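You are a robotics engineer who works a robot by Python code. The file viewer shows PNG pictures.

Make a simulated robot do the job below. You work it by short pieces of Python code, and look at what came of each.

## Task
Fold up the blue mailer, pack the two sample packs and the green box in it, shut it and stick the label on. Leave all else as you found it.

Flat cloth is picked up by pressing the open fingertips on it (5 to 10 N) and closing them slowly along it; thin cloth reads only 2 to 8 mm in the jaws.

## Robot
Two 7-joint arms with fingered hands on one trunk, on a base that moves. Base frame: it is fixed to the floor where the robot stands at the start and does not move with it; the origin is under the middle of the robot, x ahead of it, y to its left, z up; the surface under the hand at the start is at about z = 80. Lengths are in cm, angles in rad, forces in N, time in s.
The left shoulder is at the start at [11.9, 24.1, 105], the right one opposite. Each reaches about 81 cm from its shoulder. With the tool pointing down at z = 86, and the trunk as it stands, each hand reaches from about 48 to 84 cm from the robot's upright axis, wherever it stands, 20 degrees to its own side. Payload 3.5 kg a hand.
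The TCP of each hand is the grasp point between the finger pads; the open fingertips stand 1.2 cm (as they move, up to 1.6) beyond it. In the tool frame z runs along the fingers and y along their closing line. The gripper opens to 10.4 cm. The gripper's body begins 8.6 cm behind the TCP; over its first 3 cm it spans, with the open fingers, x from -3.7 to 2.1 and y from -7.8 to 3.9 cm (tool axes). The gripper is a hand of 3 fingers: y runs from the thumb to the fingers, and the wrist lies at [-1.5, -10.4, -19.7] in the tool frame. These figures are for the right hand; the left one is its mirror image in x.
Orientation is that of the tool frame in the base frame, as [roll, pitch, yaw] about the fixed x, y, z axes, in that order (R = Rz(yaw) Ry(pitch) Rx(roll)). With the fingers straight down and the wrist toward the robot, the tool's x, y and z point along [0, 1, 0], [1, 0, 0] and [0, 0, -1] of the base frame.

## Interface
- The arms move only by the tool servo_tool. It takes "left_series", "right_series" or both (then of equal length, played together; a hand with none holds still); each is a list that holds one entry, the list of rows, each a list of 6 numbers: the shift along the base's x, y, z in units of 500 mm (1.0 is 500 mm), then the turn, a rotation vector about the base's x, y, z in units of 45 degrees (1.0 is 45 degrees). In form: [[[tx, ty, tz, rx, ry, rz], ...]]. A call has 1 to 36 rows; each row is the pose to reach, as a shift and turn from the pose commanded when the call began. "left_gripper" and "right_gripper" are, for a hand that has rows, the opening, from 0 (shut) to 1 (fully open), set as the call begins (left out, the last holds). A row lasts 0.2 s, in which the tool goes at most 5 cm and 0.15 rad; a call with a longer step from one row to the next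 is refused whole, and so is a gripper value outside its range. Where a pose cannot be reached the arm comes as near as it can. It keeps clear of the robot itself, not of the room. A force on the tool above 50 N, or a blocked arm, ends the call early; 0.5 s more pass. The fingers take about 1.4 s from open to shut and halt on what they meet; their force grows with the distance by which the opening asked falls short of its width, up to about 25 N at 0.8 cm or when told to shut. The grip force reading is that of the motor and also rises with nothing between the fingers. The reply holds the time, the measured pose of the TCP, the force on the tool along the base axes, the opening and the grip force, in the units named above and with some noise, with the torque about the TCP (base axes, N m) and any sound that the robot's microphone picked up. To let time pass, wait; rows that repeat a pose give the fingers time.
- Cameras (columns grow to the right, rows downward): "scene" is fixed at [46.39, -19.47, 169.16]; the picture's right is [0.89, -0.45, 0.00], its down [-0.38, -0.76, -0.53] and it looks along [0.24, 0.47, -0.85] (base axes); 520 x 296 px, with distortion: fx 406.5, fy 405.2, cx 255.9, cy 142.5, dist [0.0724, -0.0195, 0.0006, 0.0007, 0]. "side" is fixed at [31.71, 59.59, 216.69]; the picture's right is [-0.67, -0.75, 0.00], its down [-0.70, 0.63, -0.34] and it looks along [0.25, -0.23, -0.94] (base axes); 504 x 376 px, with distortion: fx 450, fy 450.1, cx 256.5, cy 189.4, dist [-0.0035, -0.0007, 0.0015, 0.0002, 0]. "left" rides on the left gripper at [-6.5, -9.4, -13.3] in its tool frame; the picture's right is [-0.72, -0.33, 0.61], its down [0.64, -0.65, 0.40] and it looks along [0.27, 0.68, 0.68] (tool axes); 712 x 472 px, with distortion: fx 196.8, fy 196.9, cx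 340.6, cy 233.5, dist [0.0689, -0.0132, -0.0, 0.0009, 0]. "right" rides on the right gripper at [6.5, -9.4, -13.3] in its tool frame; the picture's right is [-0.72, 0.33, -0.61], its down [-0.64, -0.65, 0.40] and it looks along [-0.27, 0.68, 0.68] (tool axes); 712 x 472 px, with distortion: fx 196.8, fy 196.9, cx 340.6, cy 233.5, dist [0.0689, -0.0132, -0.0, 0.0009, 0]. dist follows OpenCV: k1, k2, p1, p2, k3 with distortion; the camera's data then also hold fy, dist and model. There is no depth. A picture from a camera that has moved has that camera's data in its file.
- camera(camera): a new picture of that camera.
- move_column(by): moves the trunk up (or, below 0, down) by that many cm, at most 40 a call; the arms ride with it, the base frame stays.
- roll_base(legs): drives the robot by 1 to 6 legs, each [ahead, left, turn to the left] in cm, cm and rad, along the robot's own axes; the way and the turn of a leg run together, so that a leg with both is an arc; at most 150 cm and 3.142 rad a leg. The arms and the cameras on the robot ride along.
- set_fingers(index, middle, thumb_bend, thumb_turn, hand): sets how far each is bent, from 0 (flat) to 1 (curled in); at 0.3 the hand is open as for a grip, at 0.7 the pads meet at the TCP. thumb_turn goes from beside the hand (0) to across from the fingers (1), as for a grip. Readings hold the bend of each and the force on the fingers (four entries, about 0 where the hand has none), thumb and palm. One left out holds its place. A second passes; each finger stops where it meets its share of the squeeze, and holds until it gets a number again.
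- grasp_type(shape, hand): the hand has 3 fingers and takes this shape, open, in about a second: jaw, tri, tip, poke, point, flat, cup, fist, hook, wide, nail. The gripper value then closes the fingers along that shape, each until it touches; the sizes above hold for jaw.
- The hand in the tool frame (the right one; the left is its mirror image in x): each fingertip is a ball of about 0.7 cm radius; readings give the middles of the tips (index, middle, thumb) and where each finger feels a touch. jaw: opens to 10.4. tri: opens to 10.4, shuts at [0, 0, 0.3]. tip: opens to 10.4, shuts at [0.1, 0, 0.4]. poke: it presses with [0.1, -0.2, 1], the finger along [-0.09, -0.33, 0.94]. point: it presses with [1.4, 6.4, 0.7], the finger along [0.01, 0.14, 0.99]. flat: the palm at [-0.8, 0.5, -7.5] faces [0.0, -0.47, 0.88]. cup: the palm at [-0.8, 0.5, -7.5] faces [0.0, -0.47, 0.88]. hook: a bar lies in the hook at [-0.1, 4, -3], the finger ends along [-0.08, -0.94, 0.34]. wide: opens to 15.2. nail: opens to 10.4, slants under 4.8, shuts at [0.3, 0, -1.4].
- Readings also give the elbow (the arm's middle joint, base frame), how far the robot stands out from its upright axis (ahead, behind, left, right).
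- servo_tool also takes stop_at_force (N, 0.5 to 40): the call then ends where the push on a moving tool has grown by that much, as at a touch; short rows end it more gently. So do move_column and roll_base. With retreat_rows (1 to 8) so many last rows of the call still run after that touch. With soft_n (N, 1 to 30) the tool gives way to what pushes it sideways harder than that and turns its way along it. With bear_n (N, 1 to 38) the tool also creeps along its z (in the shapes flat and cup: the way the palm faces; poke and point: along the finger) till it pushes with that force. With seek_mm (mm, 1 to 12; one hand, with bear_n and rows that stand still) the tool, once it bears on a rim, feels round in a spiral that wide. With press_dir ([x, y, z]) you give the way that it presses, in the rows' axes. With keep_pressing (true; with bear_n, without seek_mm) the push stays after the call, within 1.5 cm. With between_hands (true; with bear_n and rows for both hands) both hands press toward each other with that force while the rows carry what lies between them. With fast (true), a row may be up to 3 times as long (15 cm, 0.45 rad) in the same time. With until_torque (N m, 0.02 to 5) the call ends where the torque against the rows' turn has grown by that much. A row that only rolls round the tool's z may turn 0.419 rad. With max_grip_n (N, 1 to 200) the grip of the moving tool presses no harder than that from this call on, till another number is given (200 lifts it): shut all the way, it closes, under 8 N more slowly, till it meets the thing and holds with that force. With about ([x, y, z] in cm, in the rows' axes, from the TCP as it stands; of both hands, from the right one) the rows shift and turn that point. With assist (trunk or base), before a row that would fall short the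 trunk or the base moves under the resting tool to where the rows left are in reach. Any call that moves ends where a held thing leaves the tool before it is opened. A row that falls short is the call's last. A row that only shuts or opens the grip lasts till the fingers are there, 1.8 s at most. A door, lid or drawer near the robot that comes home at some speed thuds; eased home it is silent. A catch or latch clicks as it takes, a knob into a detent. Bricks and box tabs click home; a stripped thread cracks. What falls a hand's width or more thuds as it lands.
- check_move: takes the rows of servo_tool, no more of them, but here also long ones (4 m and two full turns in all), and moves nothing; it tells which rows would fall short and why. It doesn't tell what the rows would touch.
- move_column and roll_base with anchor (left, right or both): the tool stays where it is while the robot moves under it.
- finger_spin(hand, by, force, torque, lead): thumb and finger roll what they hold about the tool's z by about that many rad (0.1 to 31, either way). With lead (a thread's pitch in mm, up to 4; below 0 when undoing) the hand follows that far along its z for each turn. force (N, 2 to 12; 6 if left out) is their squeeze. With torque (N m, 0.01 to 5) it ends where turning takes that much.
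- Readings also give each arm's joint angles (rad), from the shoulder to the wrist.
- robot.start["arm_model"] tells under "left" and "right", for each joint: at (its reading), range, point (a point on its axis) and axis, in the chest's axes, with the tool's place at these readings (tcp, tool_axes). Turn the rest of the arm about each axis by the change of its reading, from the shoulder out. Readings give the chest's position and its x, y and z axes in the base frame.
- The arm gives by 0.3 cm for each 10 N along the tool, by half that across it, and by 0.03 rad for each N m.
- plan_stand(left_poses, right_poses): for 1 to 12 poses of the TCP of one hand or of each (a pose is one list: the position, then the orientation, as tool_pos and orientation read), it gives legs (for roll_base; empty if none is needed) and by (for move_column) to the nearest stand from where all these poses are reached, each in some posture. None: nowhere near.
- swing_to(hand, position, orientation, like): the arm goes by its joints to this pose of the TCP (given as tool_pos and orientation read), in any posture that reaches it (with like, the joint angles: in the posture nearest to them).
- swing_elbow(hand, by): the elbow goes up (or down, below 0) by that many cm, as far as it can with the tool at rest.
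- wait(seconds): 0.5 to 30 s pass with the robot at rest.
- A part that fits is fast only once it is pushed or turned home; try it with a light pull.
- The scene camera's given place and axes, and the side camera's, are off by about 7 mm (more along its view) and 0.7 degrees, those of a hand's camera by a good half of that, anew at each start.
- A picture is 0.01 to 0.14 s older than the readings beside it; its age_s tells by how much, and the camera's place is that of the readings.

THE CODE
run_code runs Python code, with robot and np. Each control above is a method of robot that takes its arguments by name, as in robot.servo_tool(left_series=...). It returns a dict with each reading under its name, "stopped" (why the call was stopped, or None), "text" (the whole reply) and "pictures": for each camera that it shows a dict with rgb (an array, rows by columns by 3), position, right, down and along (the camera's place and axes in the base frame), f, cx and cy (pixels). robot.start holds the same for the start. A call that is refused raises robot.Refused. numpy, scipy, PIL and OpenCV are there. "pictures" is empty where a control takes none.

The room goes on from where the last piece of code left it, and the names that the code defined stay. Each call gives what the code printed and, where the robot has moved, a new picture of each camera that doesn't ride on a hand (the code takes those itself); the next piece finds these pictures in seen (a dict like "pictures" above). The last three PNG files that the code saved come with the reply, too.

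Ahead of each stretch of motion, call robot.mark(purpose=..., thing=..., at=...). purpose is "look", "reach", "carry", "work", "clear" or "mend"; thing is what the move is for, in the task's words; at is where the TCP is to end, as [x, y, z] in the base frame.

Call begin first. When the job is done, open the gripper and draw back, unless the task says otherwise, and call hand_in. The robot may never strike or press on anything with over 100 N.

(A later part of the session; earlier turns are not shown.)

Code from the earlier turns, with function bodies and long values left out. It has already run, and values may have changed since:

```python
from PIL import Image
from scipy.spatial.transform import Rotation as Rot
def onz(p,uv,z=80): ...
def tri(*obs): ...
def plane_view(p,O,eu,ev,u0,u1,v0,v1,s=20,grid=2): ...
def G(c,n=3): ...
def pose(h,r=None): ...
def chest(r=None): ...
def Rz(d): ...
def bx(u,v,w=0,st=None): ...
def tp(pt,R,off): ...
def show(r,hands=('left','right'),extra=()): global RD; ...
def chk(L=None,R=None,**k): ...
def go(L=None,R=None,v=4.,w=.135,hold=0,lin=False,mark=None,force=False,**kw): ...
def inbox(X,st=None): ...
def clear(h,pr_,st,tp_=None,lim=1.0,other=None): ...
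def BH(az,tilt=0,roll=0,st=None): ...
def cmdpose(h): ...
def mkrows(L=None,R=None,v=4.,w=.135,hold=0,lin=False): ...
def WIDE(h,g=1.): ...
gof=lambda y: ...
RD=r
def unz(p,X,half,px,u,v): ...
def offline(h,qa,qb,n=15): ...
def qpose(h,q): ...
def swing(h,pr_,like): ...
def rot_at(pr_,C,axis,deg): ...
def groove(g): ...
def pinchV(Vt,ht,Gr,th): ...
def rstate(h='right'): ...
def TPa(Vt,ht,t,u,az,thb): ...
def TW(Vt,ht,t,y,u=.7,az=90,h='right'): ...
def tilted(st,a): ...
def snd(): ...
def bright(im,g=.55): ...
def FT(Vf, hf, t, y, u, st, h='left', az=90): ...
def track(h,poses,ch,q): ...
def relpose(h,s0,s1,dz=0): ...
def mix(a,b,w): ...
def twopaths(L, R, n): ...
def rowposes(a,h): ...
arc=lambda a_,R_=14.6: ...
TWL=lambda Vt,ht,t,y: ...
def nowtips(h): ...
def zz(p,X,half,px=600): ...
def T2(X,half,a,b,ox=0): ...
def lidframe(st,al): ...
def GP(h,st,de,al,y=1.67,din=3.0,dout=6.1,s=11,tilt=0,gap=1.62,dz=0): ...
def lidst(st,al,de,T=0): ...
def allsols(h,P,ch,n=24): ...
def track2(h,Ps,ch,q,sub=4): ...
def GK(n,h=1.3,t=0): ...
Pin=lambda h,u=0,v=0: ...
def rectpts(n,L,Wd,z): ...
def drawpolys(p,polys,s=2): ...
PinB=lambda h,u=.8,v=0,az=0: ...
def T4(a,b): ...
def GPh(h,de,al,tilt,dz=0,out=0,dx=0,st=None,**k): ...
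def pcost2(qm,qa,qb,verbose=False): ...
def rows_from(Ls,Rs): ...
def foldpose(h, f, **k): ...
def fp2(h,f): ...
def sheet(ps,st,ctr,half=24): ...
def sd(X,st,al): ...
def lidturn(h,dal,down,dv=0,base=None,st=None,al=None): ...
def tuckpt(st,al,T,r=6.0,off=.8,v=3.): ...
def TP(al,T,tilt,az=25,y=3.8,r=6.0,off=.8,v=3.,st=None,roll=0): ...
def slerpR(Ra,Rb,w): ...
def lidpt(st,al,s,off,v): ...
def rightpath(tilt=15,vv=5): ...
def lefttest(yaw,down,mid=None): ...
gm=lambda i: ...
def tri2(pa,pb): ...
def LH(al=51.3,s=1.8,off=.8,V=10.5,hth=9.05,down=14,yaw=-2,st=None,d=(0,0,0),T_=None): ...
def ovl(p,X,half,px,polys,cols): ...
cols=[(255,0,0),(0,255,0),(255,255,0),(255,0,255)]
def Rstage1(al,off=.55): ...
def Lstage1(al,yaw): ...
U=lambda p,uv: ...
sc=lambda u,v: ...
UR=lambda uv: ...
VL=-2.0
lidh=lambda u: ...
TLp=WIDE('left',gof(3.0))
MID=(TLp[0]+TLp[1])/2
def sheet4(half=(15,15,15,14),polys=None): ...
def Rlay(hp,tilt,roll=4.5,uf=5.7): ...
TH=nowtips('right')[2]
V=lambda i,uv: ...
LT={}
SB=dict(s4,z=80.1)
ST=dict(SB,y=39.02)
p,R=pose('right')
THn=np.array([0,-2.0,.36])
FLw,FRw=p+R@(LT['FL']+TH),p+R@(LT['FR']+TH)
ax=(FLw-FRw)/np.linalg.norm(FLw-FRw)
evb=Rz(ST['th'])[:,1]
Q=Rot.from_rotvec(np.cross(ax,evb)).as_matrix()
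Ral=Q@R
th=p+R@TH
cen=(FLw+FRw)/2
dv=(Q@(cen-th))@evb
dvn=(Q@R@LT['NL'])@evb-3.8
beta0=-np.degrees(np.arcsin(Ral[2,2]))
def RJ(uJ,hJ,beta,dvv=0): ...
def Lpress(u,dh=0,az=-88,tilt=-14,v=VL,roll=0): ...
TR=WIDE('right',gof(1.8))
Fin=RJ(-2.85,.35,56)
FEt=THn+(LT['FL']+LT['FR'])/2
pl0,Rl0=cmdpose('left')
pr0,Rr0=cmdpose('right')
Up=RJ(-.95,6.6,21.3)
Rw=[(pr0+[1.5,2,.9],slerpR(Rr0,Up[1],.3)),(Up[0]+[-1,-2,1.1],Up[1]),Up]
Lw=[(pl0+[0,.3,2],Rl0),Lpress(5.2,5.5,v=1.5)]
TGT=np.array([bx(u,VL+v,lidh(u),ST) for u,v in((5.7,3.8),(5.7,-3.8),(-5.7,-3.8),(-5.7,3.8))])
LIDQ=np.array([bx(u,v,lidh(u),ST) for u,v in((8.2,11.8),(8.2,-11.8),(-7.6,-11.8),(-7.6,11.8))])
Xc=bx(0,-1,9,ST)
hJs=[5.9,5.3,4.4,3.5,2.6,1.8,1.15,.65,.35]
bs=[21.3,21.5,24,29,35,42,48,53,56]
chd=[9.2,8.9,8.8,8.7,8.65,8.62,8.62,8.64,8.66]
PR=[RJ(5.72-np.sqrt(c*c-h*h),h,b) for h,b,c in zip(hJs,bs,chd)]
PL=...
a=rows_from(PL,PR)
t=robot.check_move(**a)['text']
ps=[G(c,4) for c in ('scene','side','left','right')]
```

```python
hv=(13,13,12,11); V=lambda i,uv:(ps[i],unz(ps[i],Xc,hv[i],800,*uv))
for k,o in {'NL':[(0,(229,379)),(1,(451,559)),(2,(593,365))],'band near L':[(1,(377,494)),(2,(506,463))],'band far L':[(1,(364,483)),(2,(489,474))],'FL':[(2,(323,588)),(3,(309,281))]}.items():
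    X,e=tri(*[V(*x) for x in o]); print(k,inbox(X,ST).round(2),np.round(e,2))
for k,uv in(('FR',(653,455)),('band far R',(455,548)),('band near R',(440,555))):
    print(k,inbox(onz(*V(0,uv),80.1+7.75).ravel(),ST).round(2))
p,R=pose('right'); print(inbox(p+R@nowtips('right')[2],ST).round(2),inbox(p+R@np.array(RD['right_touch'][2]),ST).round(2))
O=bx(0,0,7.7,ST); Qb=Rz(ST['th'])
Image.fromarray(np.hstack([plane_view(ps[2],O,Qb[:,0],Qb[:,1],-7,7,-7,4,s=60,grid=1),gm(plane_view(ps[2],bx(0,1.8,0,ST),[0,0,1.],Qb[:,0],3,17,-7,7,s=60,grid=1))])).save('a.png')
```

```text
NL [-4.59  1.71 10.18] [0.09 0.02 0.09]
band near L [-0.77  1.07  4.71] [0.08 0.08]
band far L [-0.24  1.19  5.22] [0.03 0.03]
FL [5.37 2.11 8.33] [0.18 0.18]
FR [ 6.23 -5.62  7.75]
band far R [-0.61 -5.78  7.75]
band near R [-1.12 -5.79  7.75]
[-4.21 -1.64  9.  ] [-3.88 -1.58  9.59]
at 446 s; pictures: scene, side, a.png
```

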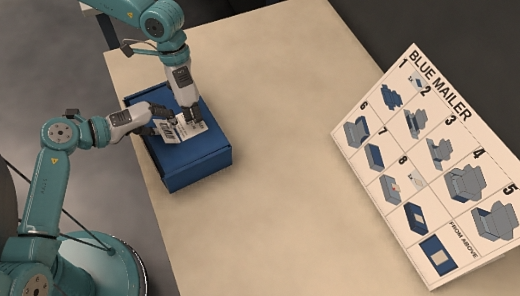

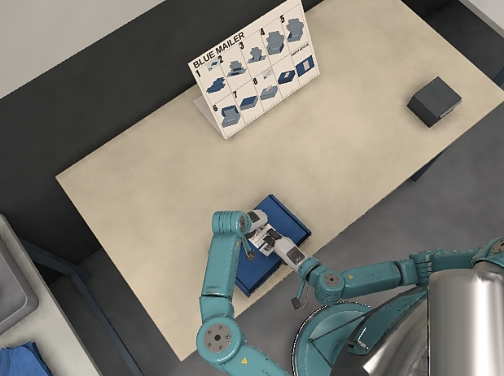

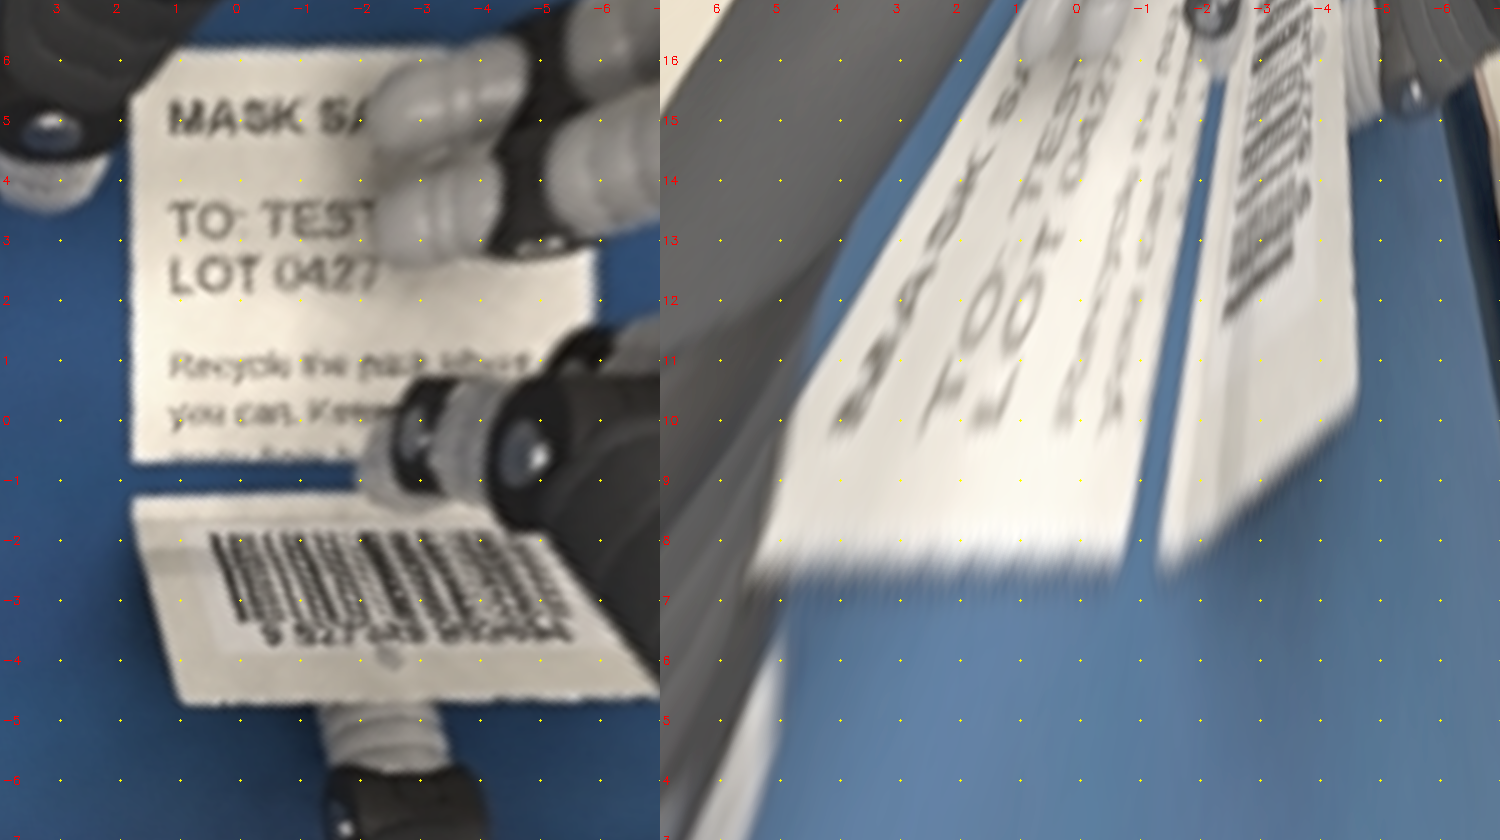

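```python
PL=[Lpress(u,dh) for u,dh in((3.1,.6),(2.75,.15),(2.7,0),(2.7,0),(2.7,0),(2.7,0),(2.7,0))]
a=rows_from(PL,None)
robot.mark(purpose='work',thing='press the label onto the lid',at=[float(x) for x in PL[-1][0].round(1)])
r=show(robot.servo_tool(**a,bear_n=13,press_dir=[0,0,-1],keep_pressing=True)); snd(); rstate('left')
ps=[G(c,3) for c in ('scene','side','left','right')]; sheet4((13,13,12,11))
```

```text
left 7 rows, max step 0.7 cm 0.006 rad
t=447.4 stopped=None
 left p=[56.47, 39.77, 89.62] F=[4.4, 1.7, 15.8] T=[-0.37, -0.01, 0.1] open=4.33 ff=[10.5, 4.2, 0.0, 0.0, 0.0, 0.0] q=[ 1.35  0.32 -1.61  1.16 -1.5   1.    2.4 ]
 right p=[51.01, 37.14, 90.5] F=[-0.8, -0.1, -0.3] T=[-0.02, -0.03, -0.01] open=2.22 ff=[0.0, 0.0, 0.0, 0.0, 0.1, 0.0] q=[ 0.3   0.   -1.04  1.67 -0.92 -1.19  1.21]
  left_mean force: [4.05, 0.42, 16.05]
  left_still pressing with: 13
  left_touch: [[-0.92, 3.01, 1.23], [1.17, 2.84, 1.22], None]
  right_mean force: [0.7, 0.08, -0.39]
  left joints allow a turn about the tool's z of: [0.524, -0.349]
sound: []
tips [[2.22, -2.08, 8.5], [3.92, -2.25, 8.45], [2.56, 3.75, 9.88]] touch [[1.95, -2.06, 7.64], [4.04, -1.82, 7.71], None] tilt -12.9
at 447 s; pictures: scene, side, a.png
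```

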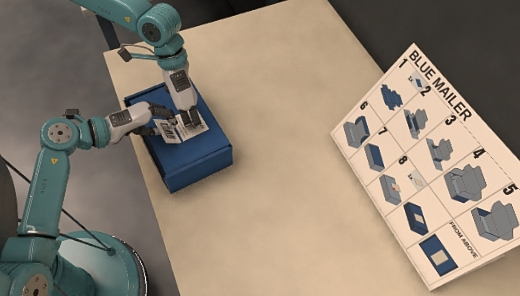

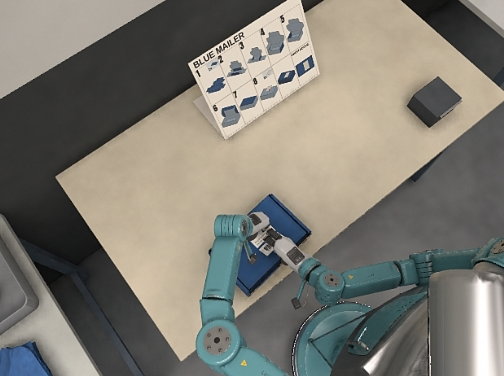

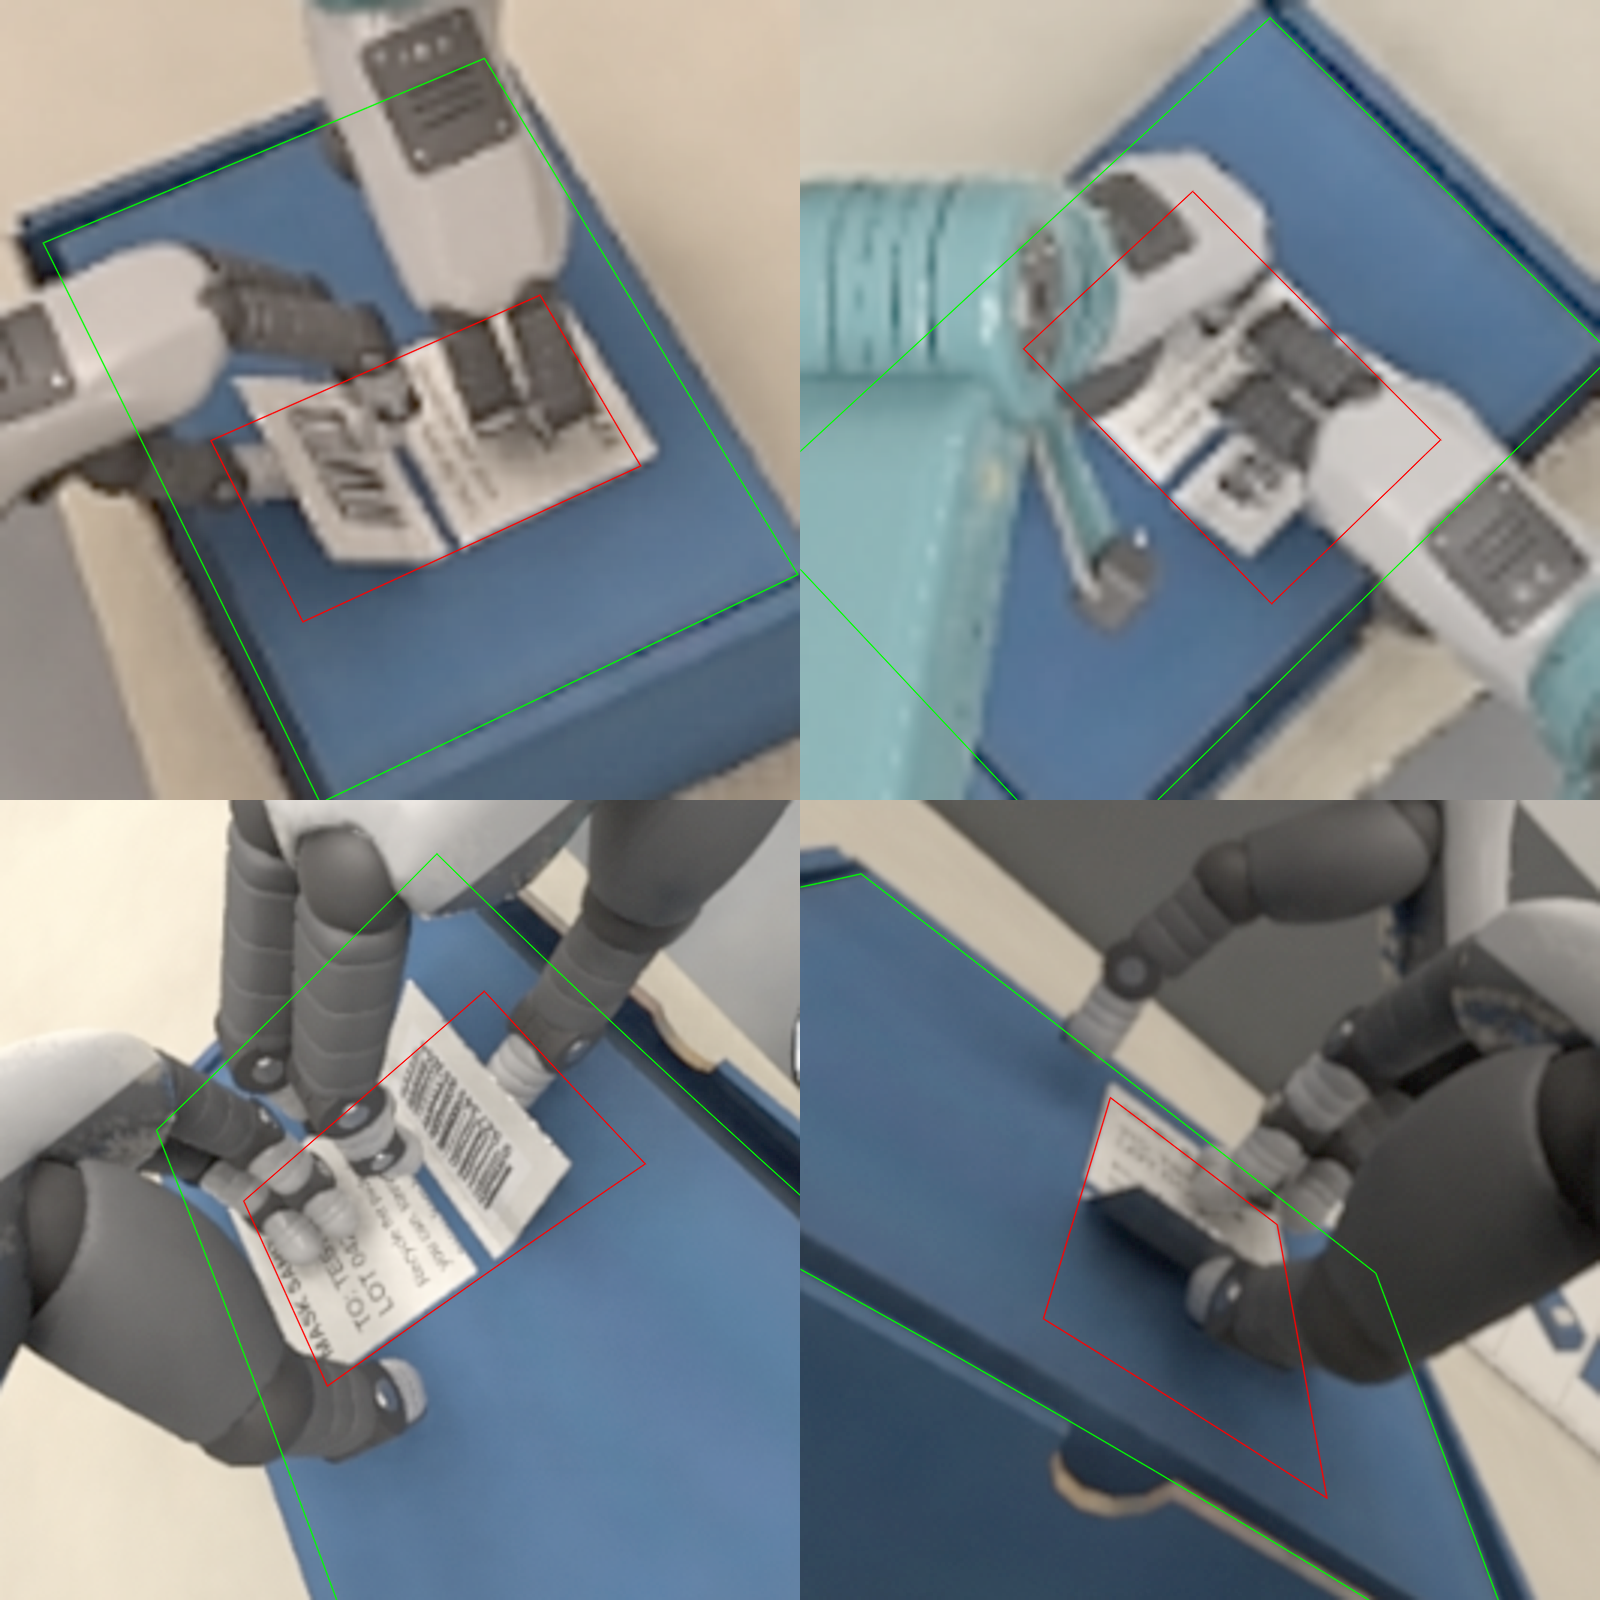

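```python
p,R=cmdpose('right'); eu=Rz(ST['th'])[:,0]
PR=[(p-d*eu-[0,0,h],R) for d,h in((.2,.05),(.45,.1),(.75,.15),(1.1,.15),(1.5,.15))]
a=rows_from(None,PR)
robot.mark(purpose='clear',thing='label',at=[float(x) for x in PR[-1][0].round(1)])
r=show(robot.servo_tool(**a,stop_at_force=4)); snd(); rstate('right')
ps=[G(c,3) for c in ('scene','side','left','right')]; sheet4((13,13,12,11))
```

```text
right 5 rows, max step 0.4 cm 0.000 rad
t=449.0 stopped=None
 left p=[56.27, 39.75, 89.76] F=[1.7, 1.9, 14.4] T=[-0.27, -0.07, 0.07] open=4.55 ff=[9.4, 4.3, 0.1, 0.0, 0.0, 0.1] q=[ 1.35  0.32 -1.61  1.16 -1.5   1.01  2.4 ]
 right p=[49.47, 37.18, 90.29] F=[0.7, 0.2, 0.1] T=[-0.02, 0.03, -0.03] open=2.23 ff=[0.0, 0.0, 0.1, 0.1, 0.0, 0.1] q=[ 0.27  0.01 -1.06  1.7  -0.94 -1.21  1.21]
  left_still pressing with: 13
  left_touch: [[-0.9, 3.11, 1.18], [1.32, 3.01, 1.22], None]
  right joints allow a turn about the tool's z of: [0.175, -3.665]
sound: []
tips [[-2.69, -1.11, 10.77], [-2.75, -2.85, 10.84], [-5.72, -1.61, 9.02]] touch [] tilt 34.0
at 449 s; pictures: scene, side, a.png
```

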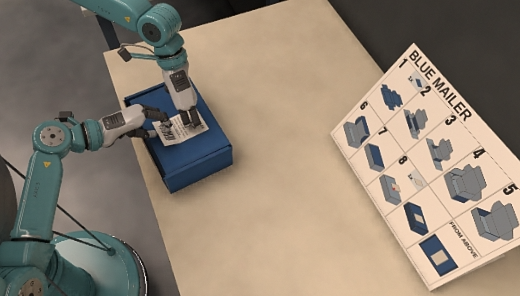

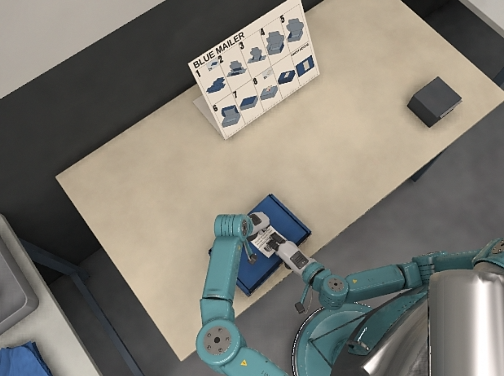

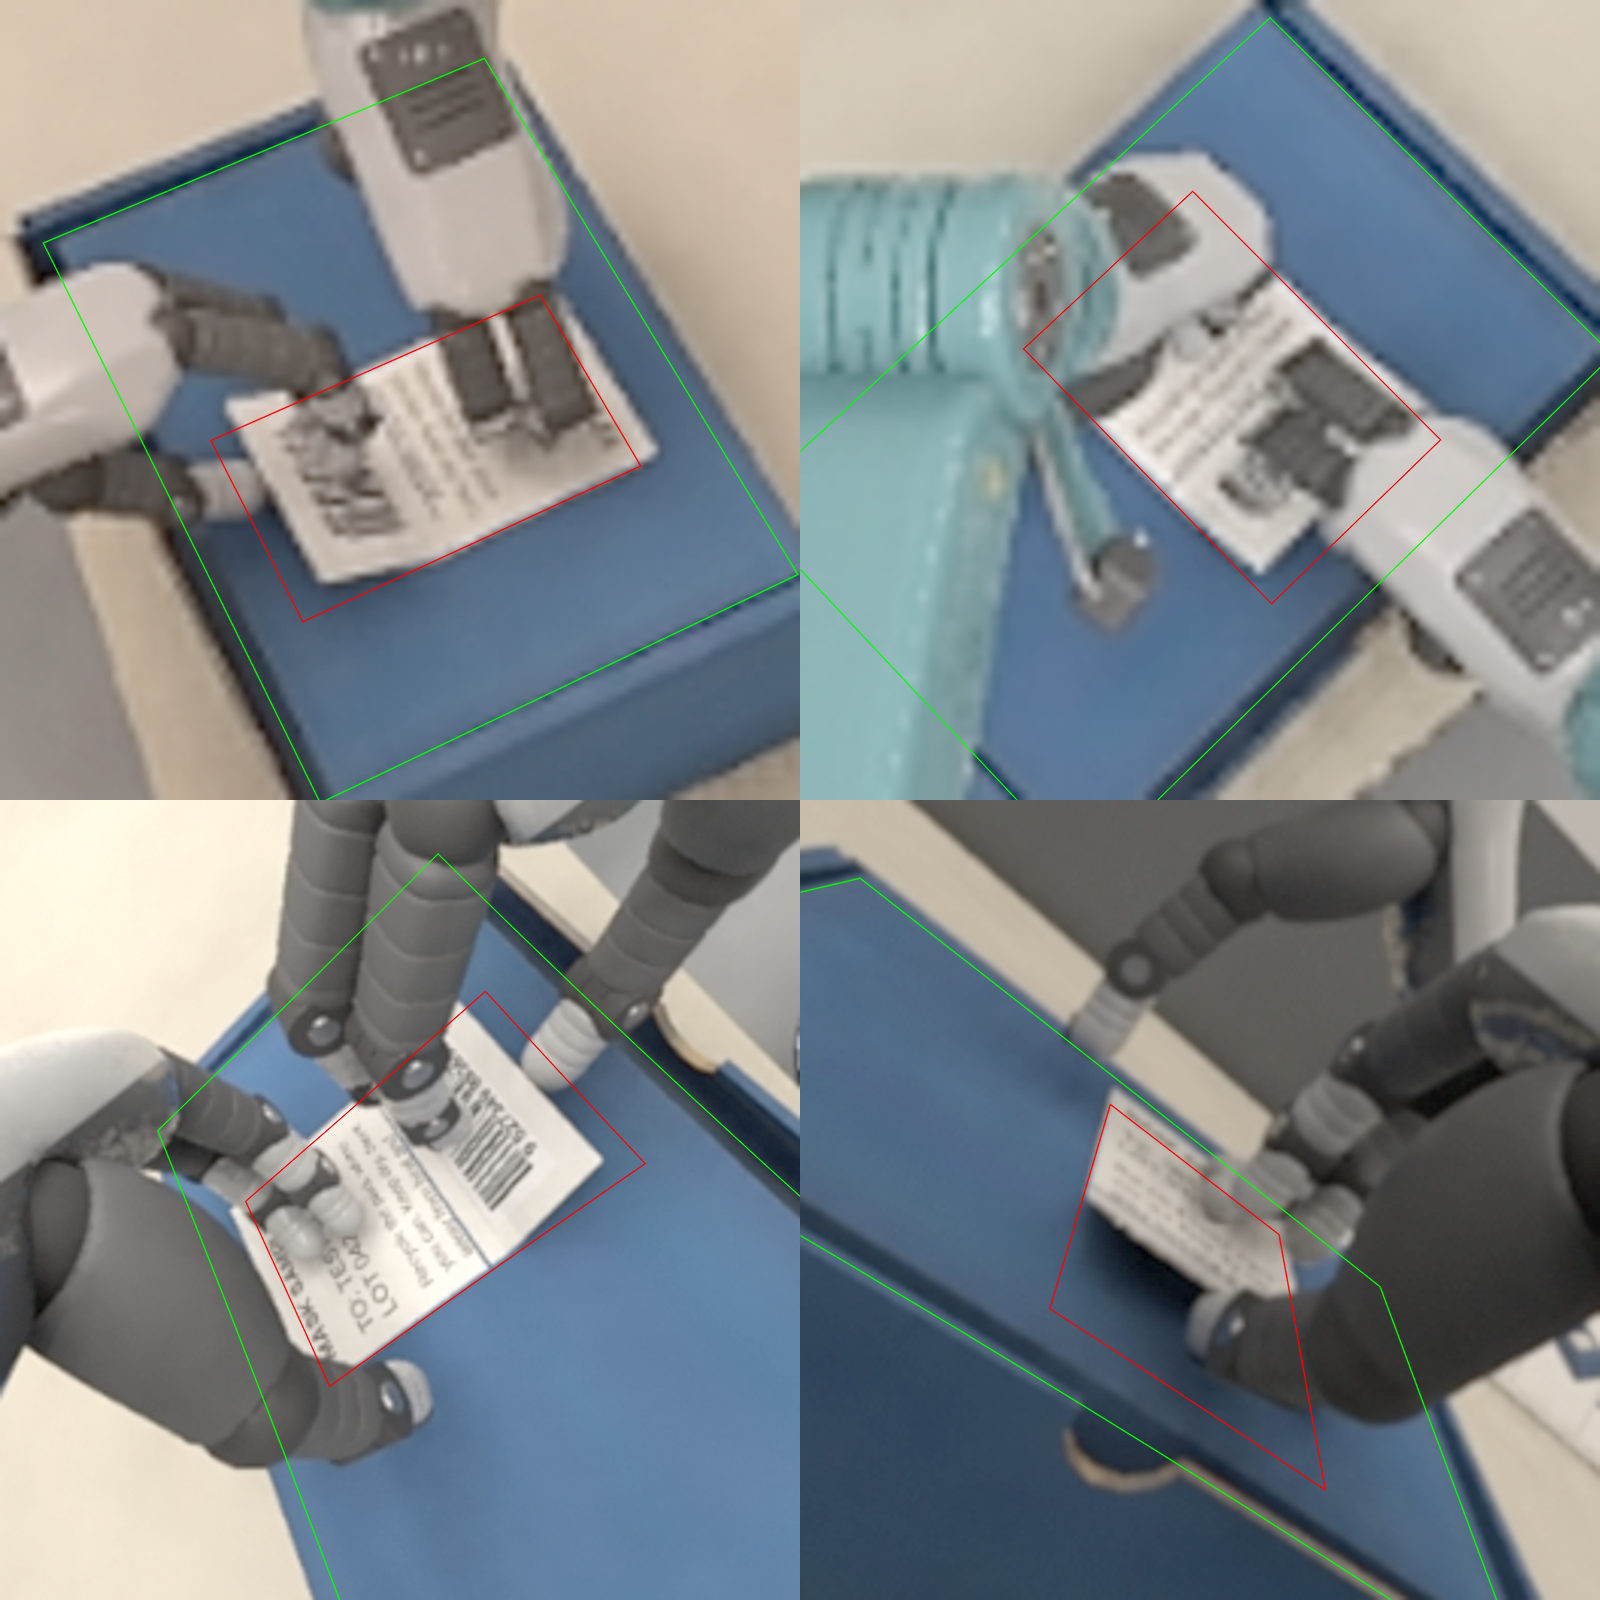

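```python
p,R=cmdpose('right'); evb=Rz(ST['th'])[:,1]
PR=[(p-d*eu+v*evb+[0,0,h],R) for d,v,h in((.4,0,0),(.9,0,.05),(1.6,0,.4),(2.6,-.2,1.2),(3.9,-1,2.5),(5.2,-2.8,4),(6.2,-5.5,5.3),(6.8,-8.5,6.2),(7,-10.5,6.6))]
for P in PR: print(inbox(P[0]+P[1]@THn,ST).round(1),{k:v for k,v in clear('right',P,dict(ST,z=80.5),TR,lim=1.2).items() if 'table' not in k})
a=rows_from(None,PR); t=robot.check_move(**a)['text']; assert 'short' not in t
robot.mark(purpose='clear',thing='label',at=[float(x) for x in PR[-1][0].round(1)])
r=show(robot.servo_tool(**a)); snd()
ps=[G(c,3) for c in ('scene','side','left','right')]; sheet4((13,13,12,11))
```

```text
[-6.2 -1.6  8.8] {'LID:thumb': 0.4, 'T:thumb': 1.1}
[-6.7 -1.6  8.8] {'LID:thumb': 0.4, 'T:thumb': 0.8}
[-7.4 -1.6  9.2] {'F:thumb': 1.1, 'LID:thumb': 0.8, 'T:thumb': 0.8}
[-8.4 -1.8 10. ] {}
[-9.7 -2.6 11.3] {}
[-11.   -4.4  12.8] {}
[-12.   -7.1  14.1] {}
[-12.6 -10.1  15. ] {}
[-12.8 -12.1  15.4] {}
right 9 rows, max step 3.2 cm 0.000 rad
Traceback (most recent call last):
  File "code229", line 5, in <module>
    a=rows_from(None,PR); t=robot.check_move(**a)['text']; assert 'short' not in t
                                                                  ^^^^^^^^^^^^^^^^
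AssertionError
at 449 s; pictures: scene, side
```

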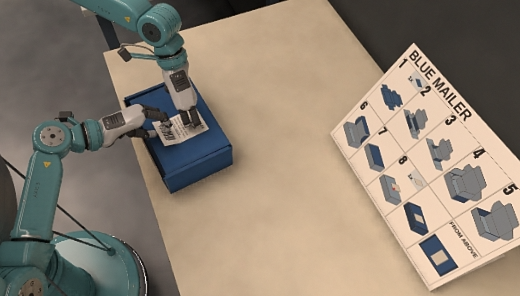

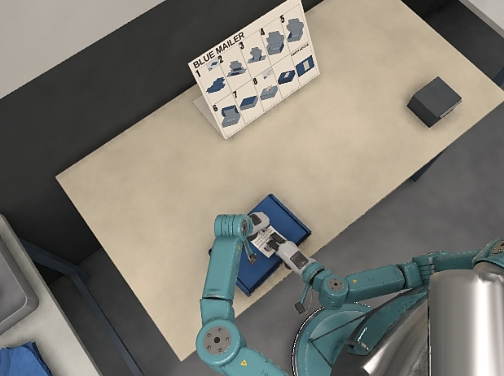

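```python
print(t)
PR=[(p-d*eu+v*evb+[0,0,h],R) for d,v,h in((.4,0,0),(.9,0,.05),(1.6,0,.4),(2.4,-.4,1.2),(2.9,-1.8,2.5),(3,-4.2,4),(2.8,-7.5,5.3),(2.4,-11,6.2),(2,-14,6.8),(1.8,-16,7))]
a=rows_from(None,PR); t=robot.check_move(**a)['text']; print(t); assert 'short' not in t
robot.mark(purpose='clear',thing='label',at=[float(x) for x in PR[-1][0].round(1)])
r=show(robot.servo_tool(**a)); snd()
ps=[G(c,3) for c in ('scene','side','left','right')]; sheet4((13,13,12,11))
```

```text
right hand would fall short: row 6, 7, 8, 9 (row 6: the arm would meet the robot's body; short by 0.6 cm and 0.0 rad; the last pose is in reach with the trunk moved by 5.0 cm; with assist the robot looks for a place from which the rows are in reach)
right fingertips at the last pose, as now bent (base frame): [[44.6, 26.8, 97.5], [44.6, 25.1, 97.4], [41.6, 26.3, 95.7]]
right 10 rows, max step 3.6 cm 0.000 rad
every row is in reach
right fingertips at the last pose, as now bent (base frame): [[50.1, 21.6, 97.9], [50.0, 19.9, 97.8], [47.0, 21.1, 96.1]]
t=451.5 stopped=None
 left p=[56.23, 39.51, 89.84] F=[1.7, -1.6, 11.8] T=[-0.36, 0.05, 0.04] open=4.65 ff=[11.7, 0.0, 0.0, 0.1, 0.0, 0.1] q=[ 1.35  0.32 -1.61  1.16 -1.5   1.01  2.4 ]
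 right p=[48.25, 21.03, 97.11] F=[0.1, -0.1, -0.7] T=[0.01, 0.0, 0.01] open=2.22 ff=[0.0, 0.0, 0.0, 0.0, 0.1, 0.0] q=[ 0.18  0.49 -0.84  2.29 -0.62 -1.25  1.04]
  left_still pressing with: 13
  left_touch: [[-0.97, 3.29, 1.16], None, None]
  right joints allow a turn about the tool's z of: [0.873, -5.585]
sound: []
at 452 s; pictures: scene, side, a.png
```

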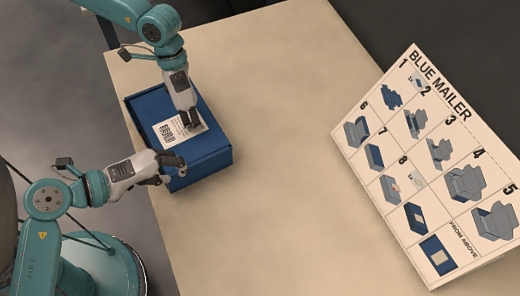

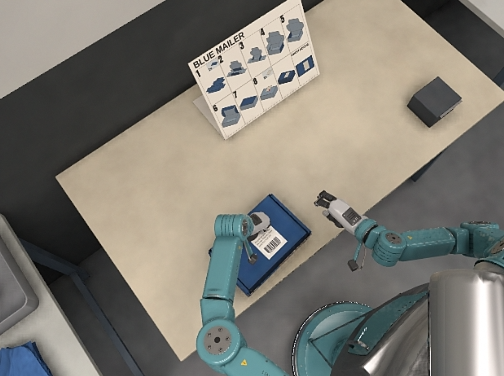

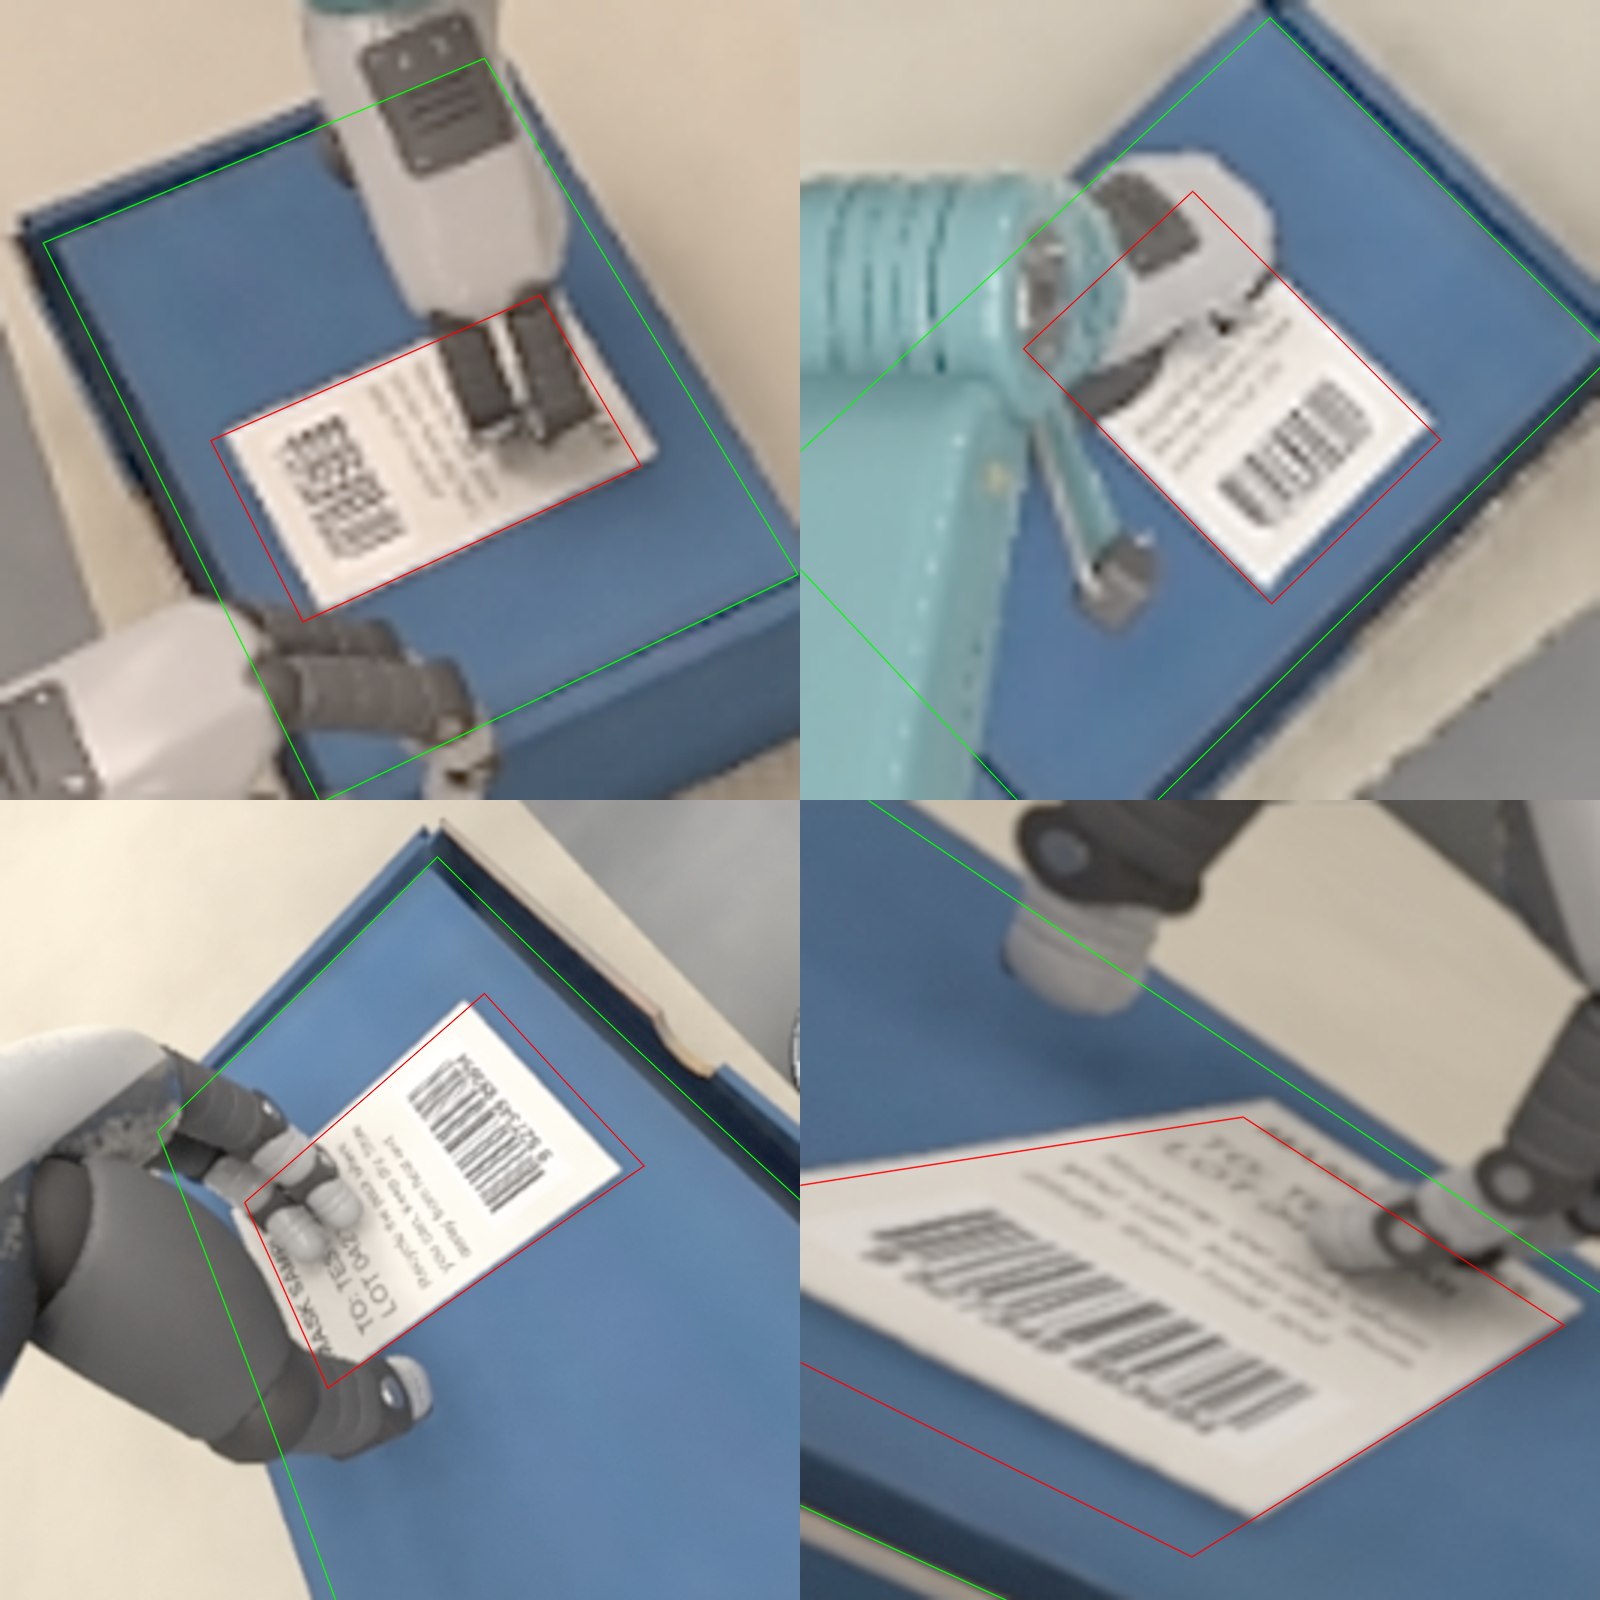

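```python
pc,Rc=cmdpose('left'); uc=inbox(pc+Rc@MID,ST); print(uc.round(2))
def dab(u,extra=0):
    u0=inbox(cmdpose('left')[0]+cmdpose('left')[1]@MID,ST)[0]
    Z=lambda uu,dh:Lpress(uu,dh)
    PL=[Z(u0,.55),Z(u0+.4*(u-u0),1.0),Z(u0+.9*(u-u0),.8),Z(u,.2),Z(u,-.42-extra),Z(u,-.45-extra),Z(u,-.45-extra),Z(u,-.45-extra)]
    a=rows_from(PL,None); t=robot.check_move(**a)['text']; assert 'short' not in t,t
    robot.mark(purpose='work',thing='press the label onto the lid',at=[float(x) for x in PL[-1][0].round(1)])
    r=show(robot.servo_tool(**a),hands=['left']); rstate('left'); snd(); return r
r=dab(4.9)
```

```text
[ 2.66 -2.2   7.95]
left 8 rows, max step 1.1 cm 0.013 rad
t=453.6 stopped=None
 left p=[58.22, 39.79, 89.82] F=[-2.1, 0.2, 12.7] T=[-0.28, 0.04, -0.06] open=4.37 ff=[9.9, 2.6, 0.0, 0.0, 0.0, 0.0] q=[ 1.35  0.25 -1.59  0.99 -1.46  1.05  2.3 ]
  left_mean force: [-1.6, -0.77, 11.35]
  left_touch: [[-0.69, 2.9, 1.14], [1.52, 2.63, 1.15], None]
  right_mean force: [-0.15, 0.13, 0.0]
  left joints allow a turn about the tool's z of: [0.349, -0.349]
tips [[4.02, -2.09, 8.69], [5.68, -2.04, 8.66], [4.31, 3.69, 10.11]] touch [[3.91, -2.0, 7.93], [6.11, -1.65, 7.98], None] tilt -13.6
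sound: []
at 454 s; pictures: scene, side
```

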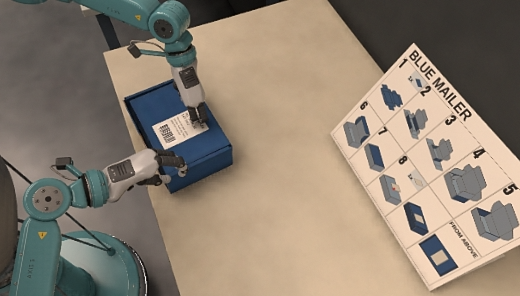

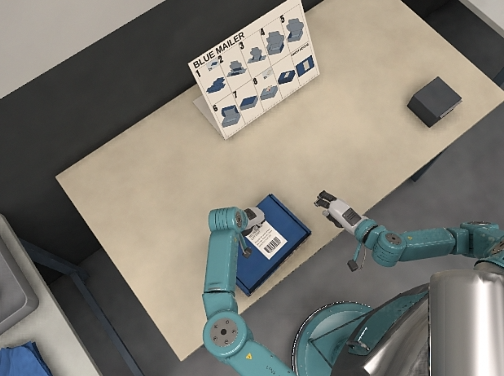

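```python
pB=[G(c,4) for c in ('scene','right')]
PL=[Lpress(u,-.42) for u in(5.2,5.5,5.8,6.1,6.3,6.3)]
a=rows_from(PL,None)
robot.mark(purpose='work',thing='rub the label down',at=[float(x) for x in PL[-1][0].round(1)])
r=show(robot.servo_tool(**a),hands=['left']); rstate('left'); snd()
pA=[G(c,4) for c in ('scene','right')]
Image.fromarray(np.vstack([np.hstack([ovl(q[j],Xc,(15,11)[j],800,[TGT,LIDQ],cols) for j in(0,1)]) for q in(pB,pA)])).save('a.png')
```

```text
left 6 rows, max step 0.3 cm 0.004 rad
t=455.3 stopped=None
 left p=[59.57, 40.01, 89.99] F=[-3.5, -0.2, 9.4] T=[-0.31, 0.08, -0.08] open=4.62 ff=[8.9, 1.3, 0.1, 0.0, 0.0, 0.0] q=[ 1.35  0.2  -1.57  0.87 -1.43  1.08  2.22]
  left_touch: [[-0.71, 3.31, 1.12], [1.57, 2.92, 1.15], None]
  left joints allow a turn about the tool's z of: [0.175, -0.349]
tips [[5.32, -2.19, 8.8], [7.12, -2.1, 8.67], [5.67, 3.85, 10.29]] touch [[5.24, -2.24, 8.03], [7.51, -1.77, 8.07], None] tilt -13.7
sound: []
at 455 s; pictures: scene, side, a.png
```

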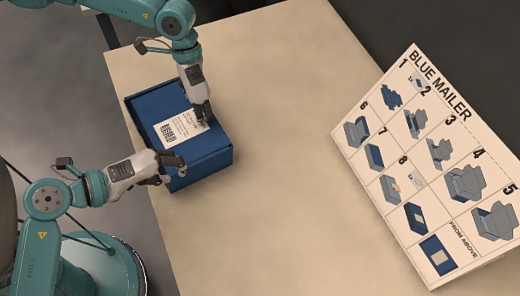

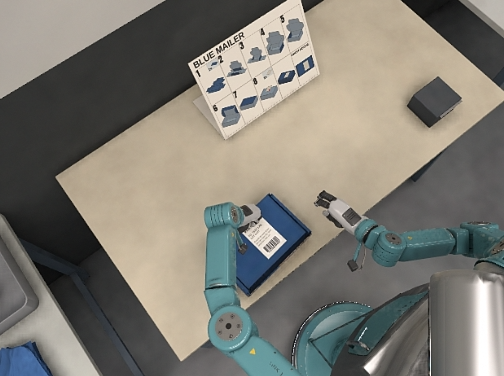

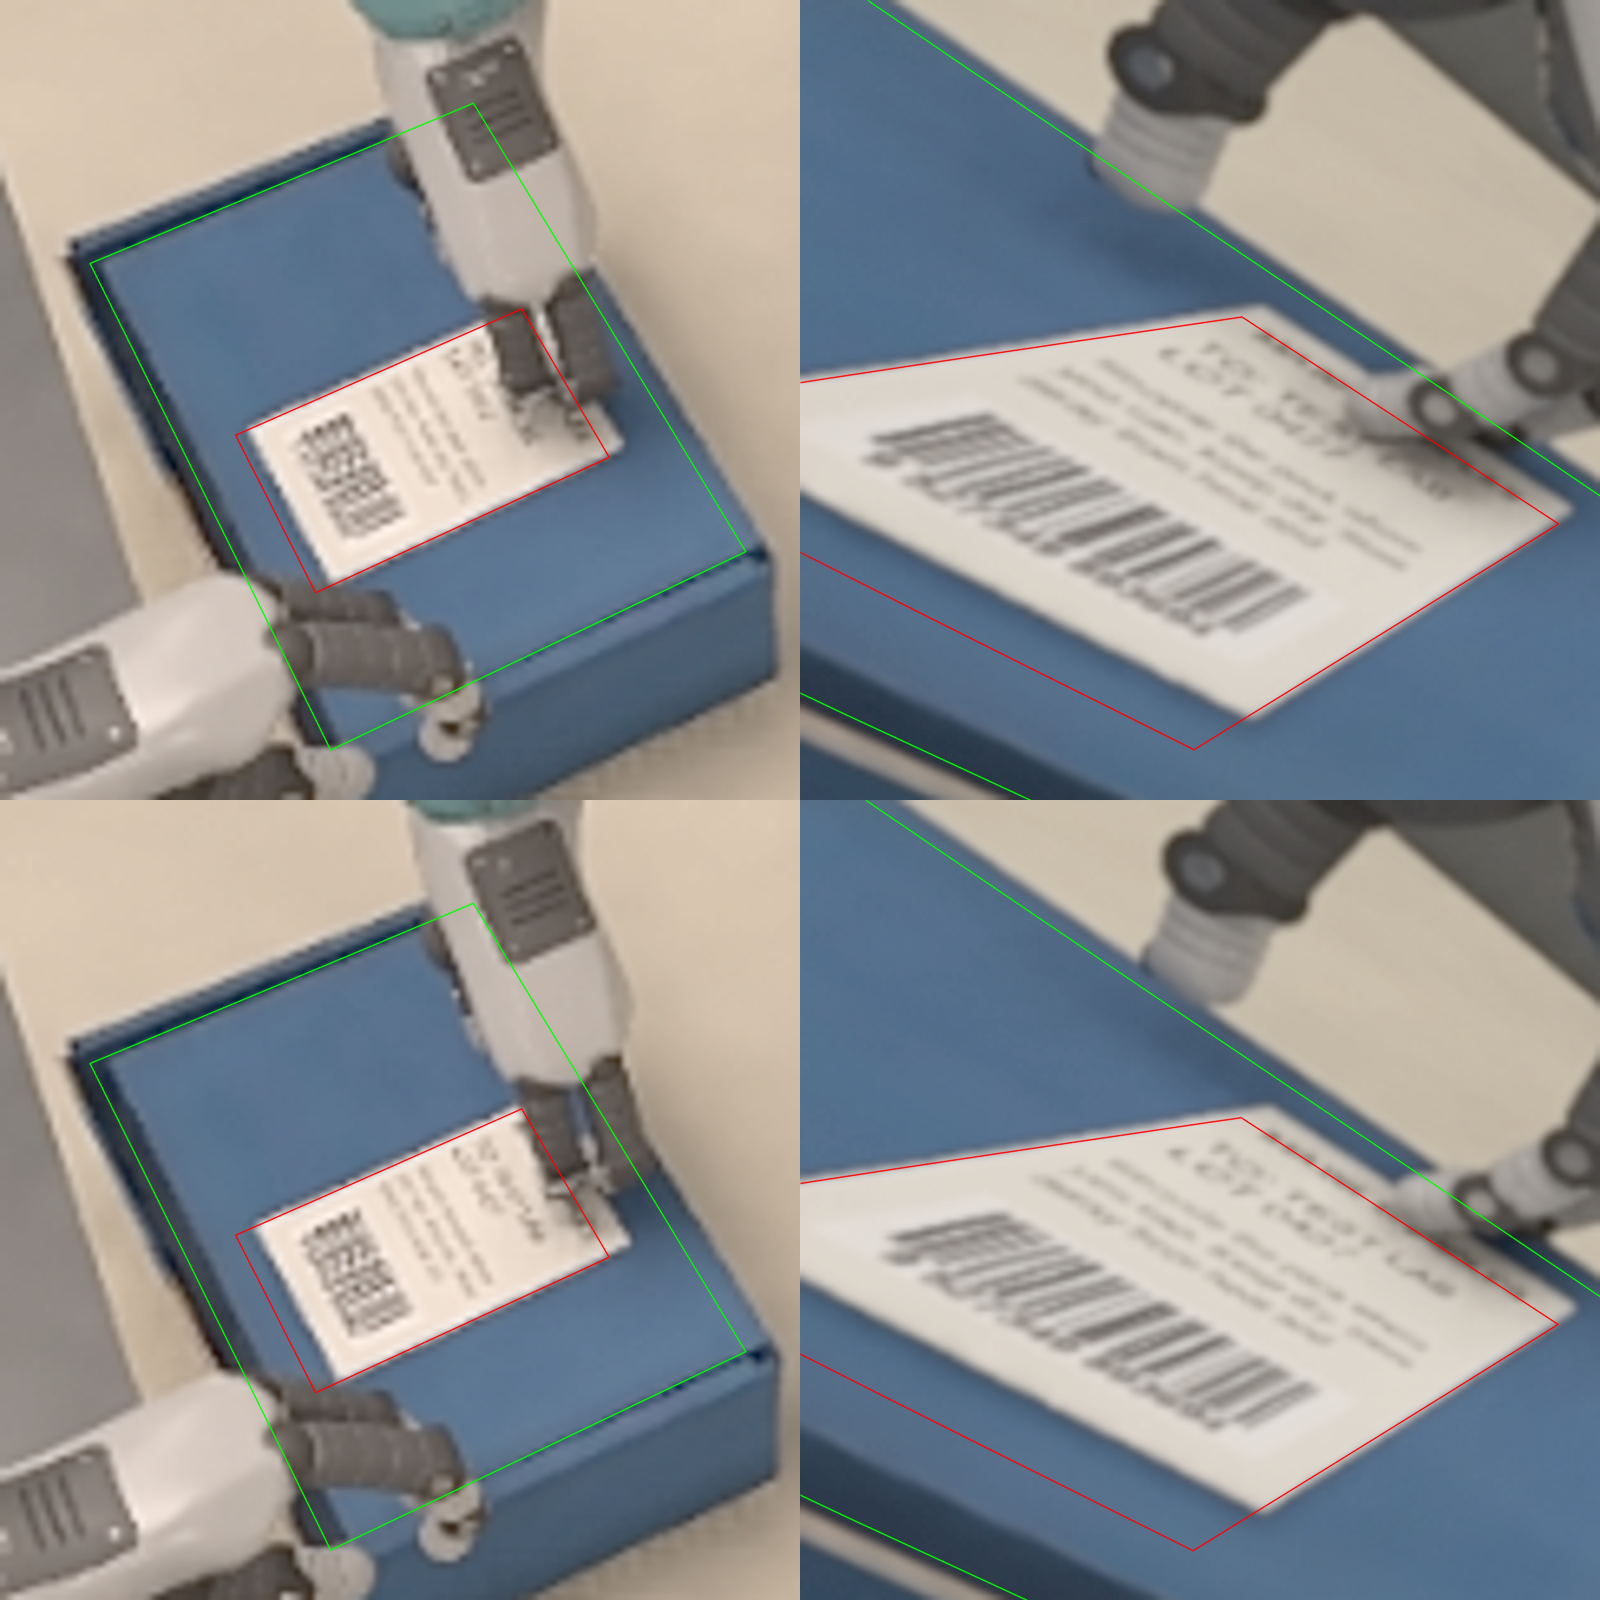

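```python
pc,Rc=cmdpose('left'); eu=Rz(ST['th'])[:,0]
PL=[(pc-d*eu-[0,0,.03*d],Rc) for d in np.arange(.5,4.1,.5)]
a=rows_from(PL,None)
robot.mark(purpose='work',thing='rub the label down',at=[float(x) for x in Lpress(-3.6)[0].round(1)])
r=show(robot.servo_tool(**a,bear_n=8,press_dir=[0,0,-1]),hands=['left']); rstate('left'); snd()
pB=pA; pA=[G(c,4) for c in ('scene','right')]
Image.fromarray(np.vstack([np.hstack([ovl(q[j],Xc,(15,11)[j],800,[TGT,LIDQ],cols) for j in(0,1)]) for q in(pA,)])).save('a.png')
```

```text
left 8 rows, max step 0.5 cm 0.000 rad
t=457.4 stopped=None
 left p=[56.01, 39.9, 90.0] F=[1.9, 0.2, 8.6] T=[-0.25, 0.01, 0.05] open=4.55 ff=[8.2, 0.0, 0.0, 0.0, 0.1, 0.0] q=[ 1.36  0.33 -1.62  1.18 -1.51  1.01  2.43]
  left_touch: [[-0.92, 3.11, 1.27], None, None]
  left joints allow a turn about the tool's z of: [0.524, -0.349]
tips [[1.78, -1.95, 8.87], [3.42, -1.92, 8.94], [2.09, 3.89, 10.3]] touch [[1.5, -1.97, 7.93], None, None] tilt -13.7
sound: []
at 457 s; pictures: scene, side, a.png
```

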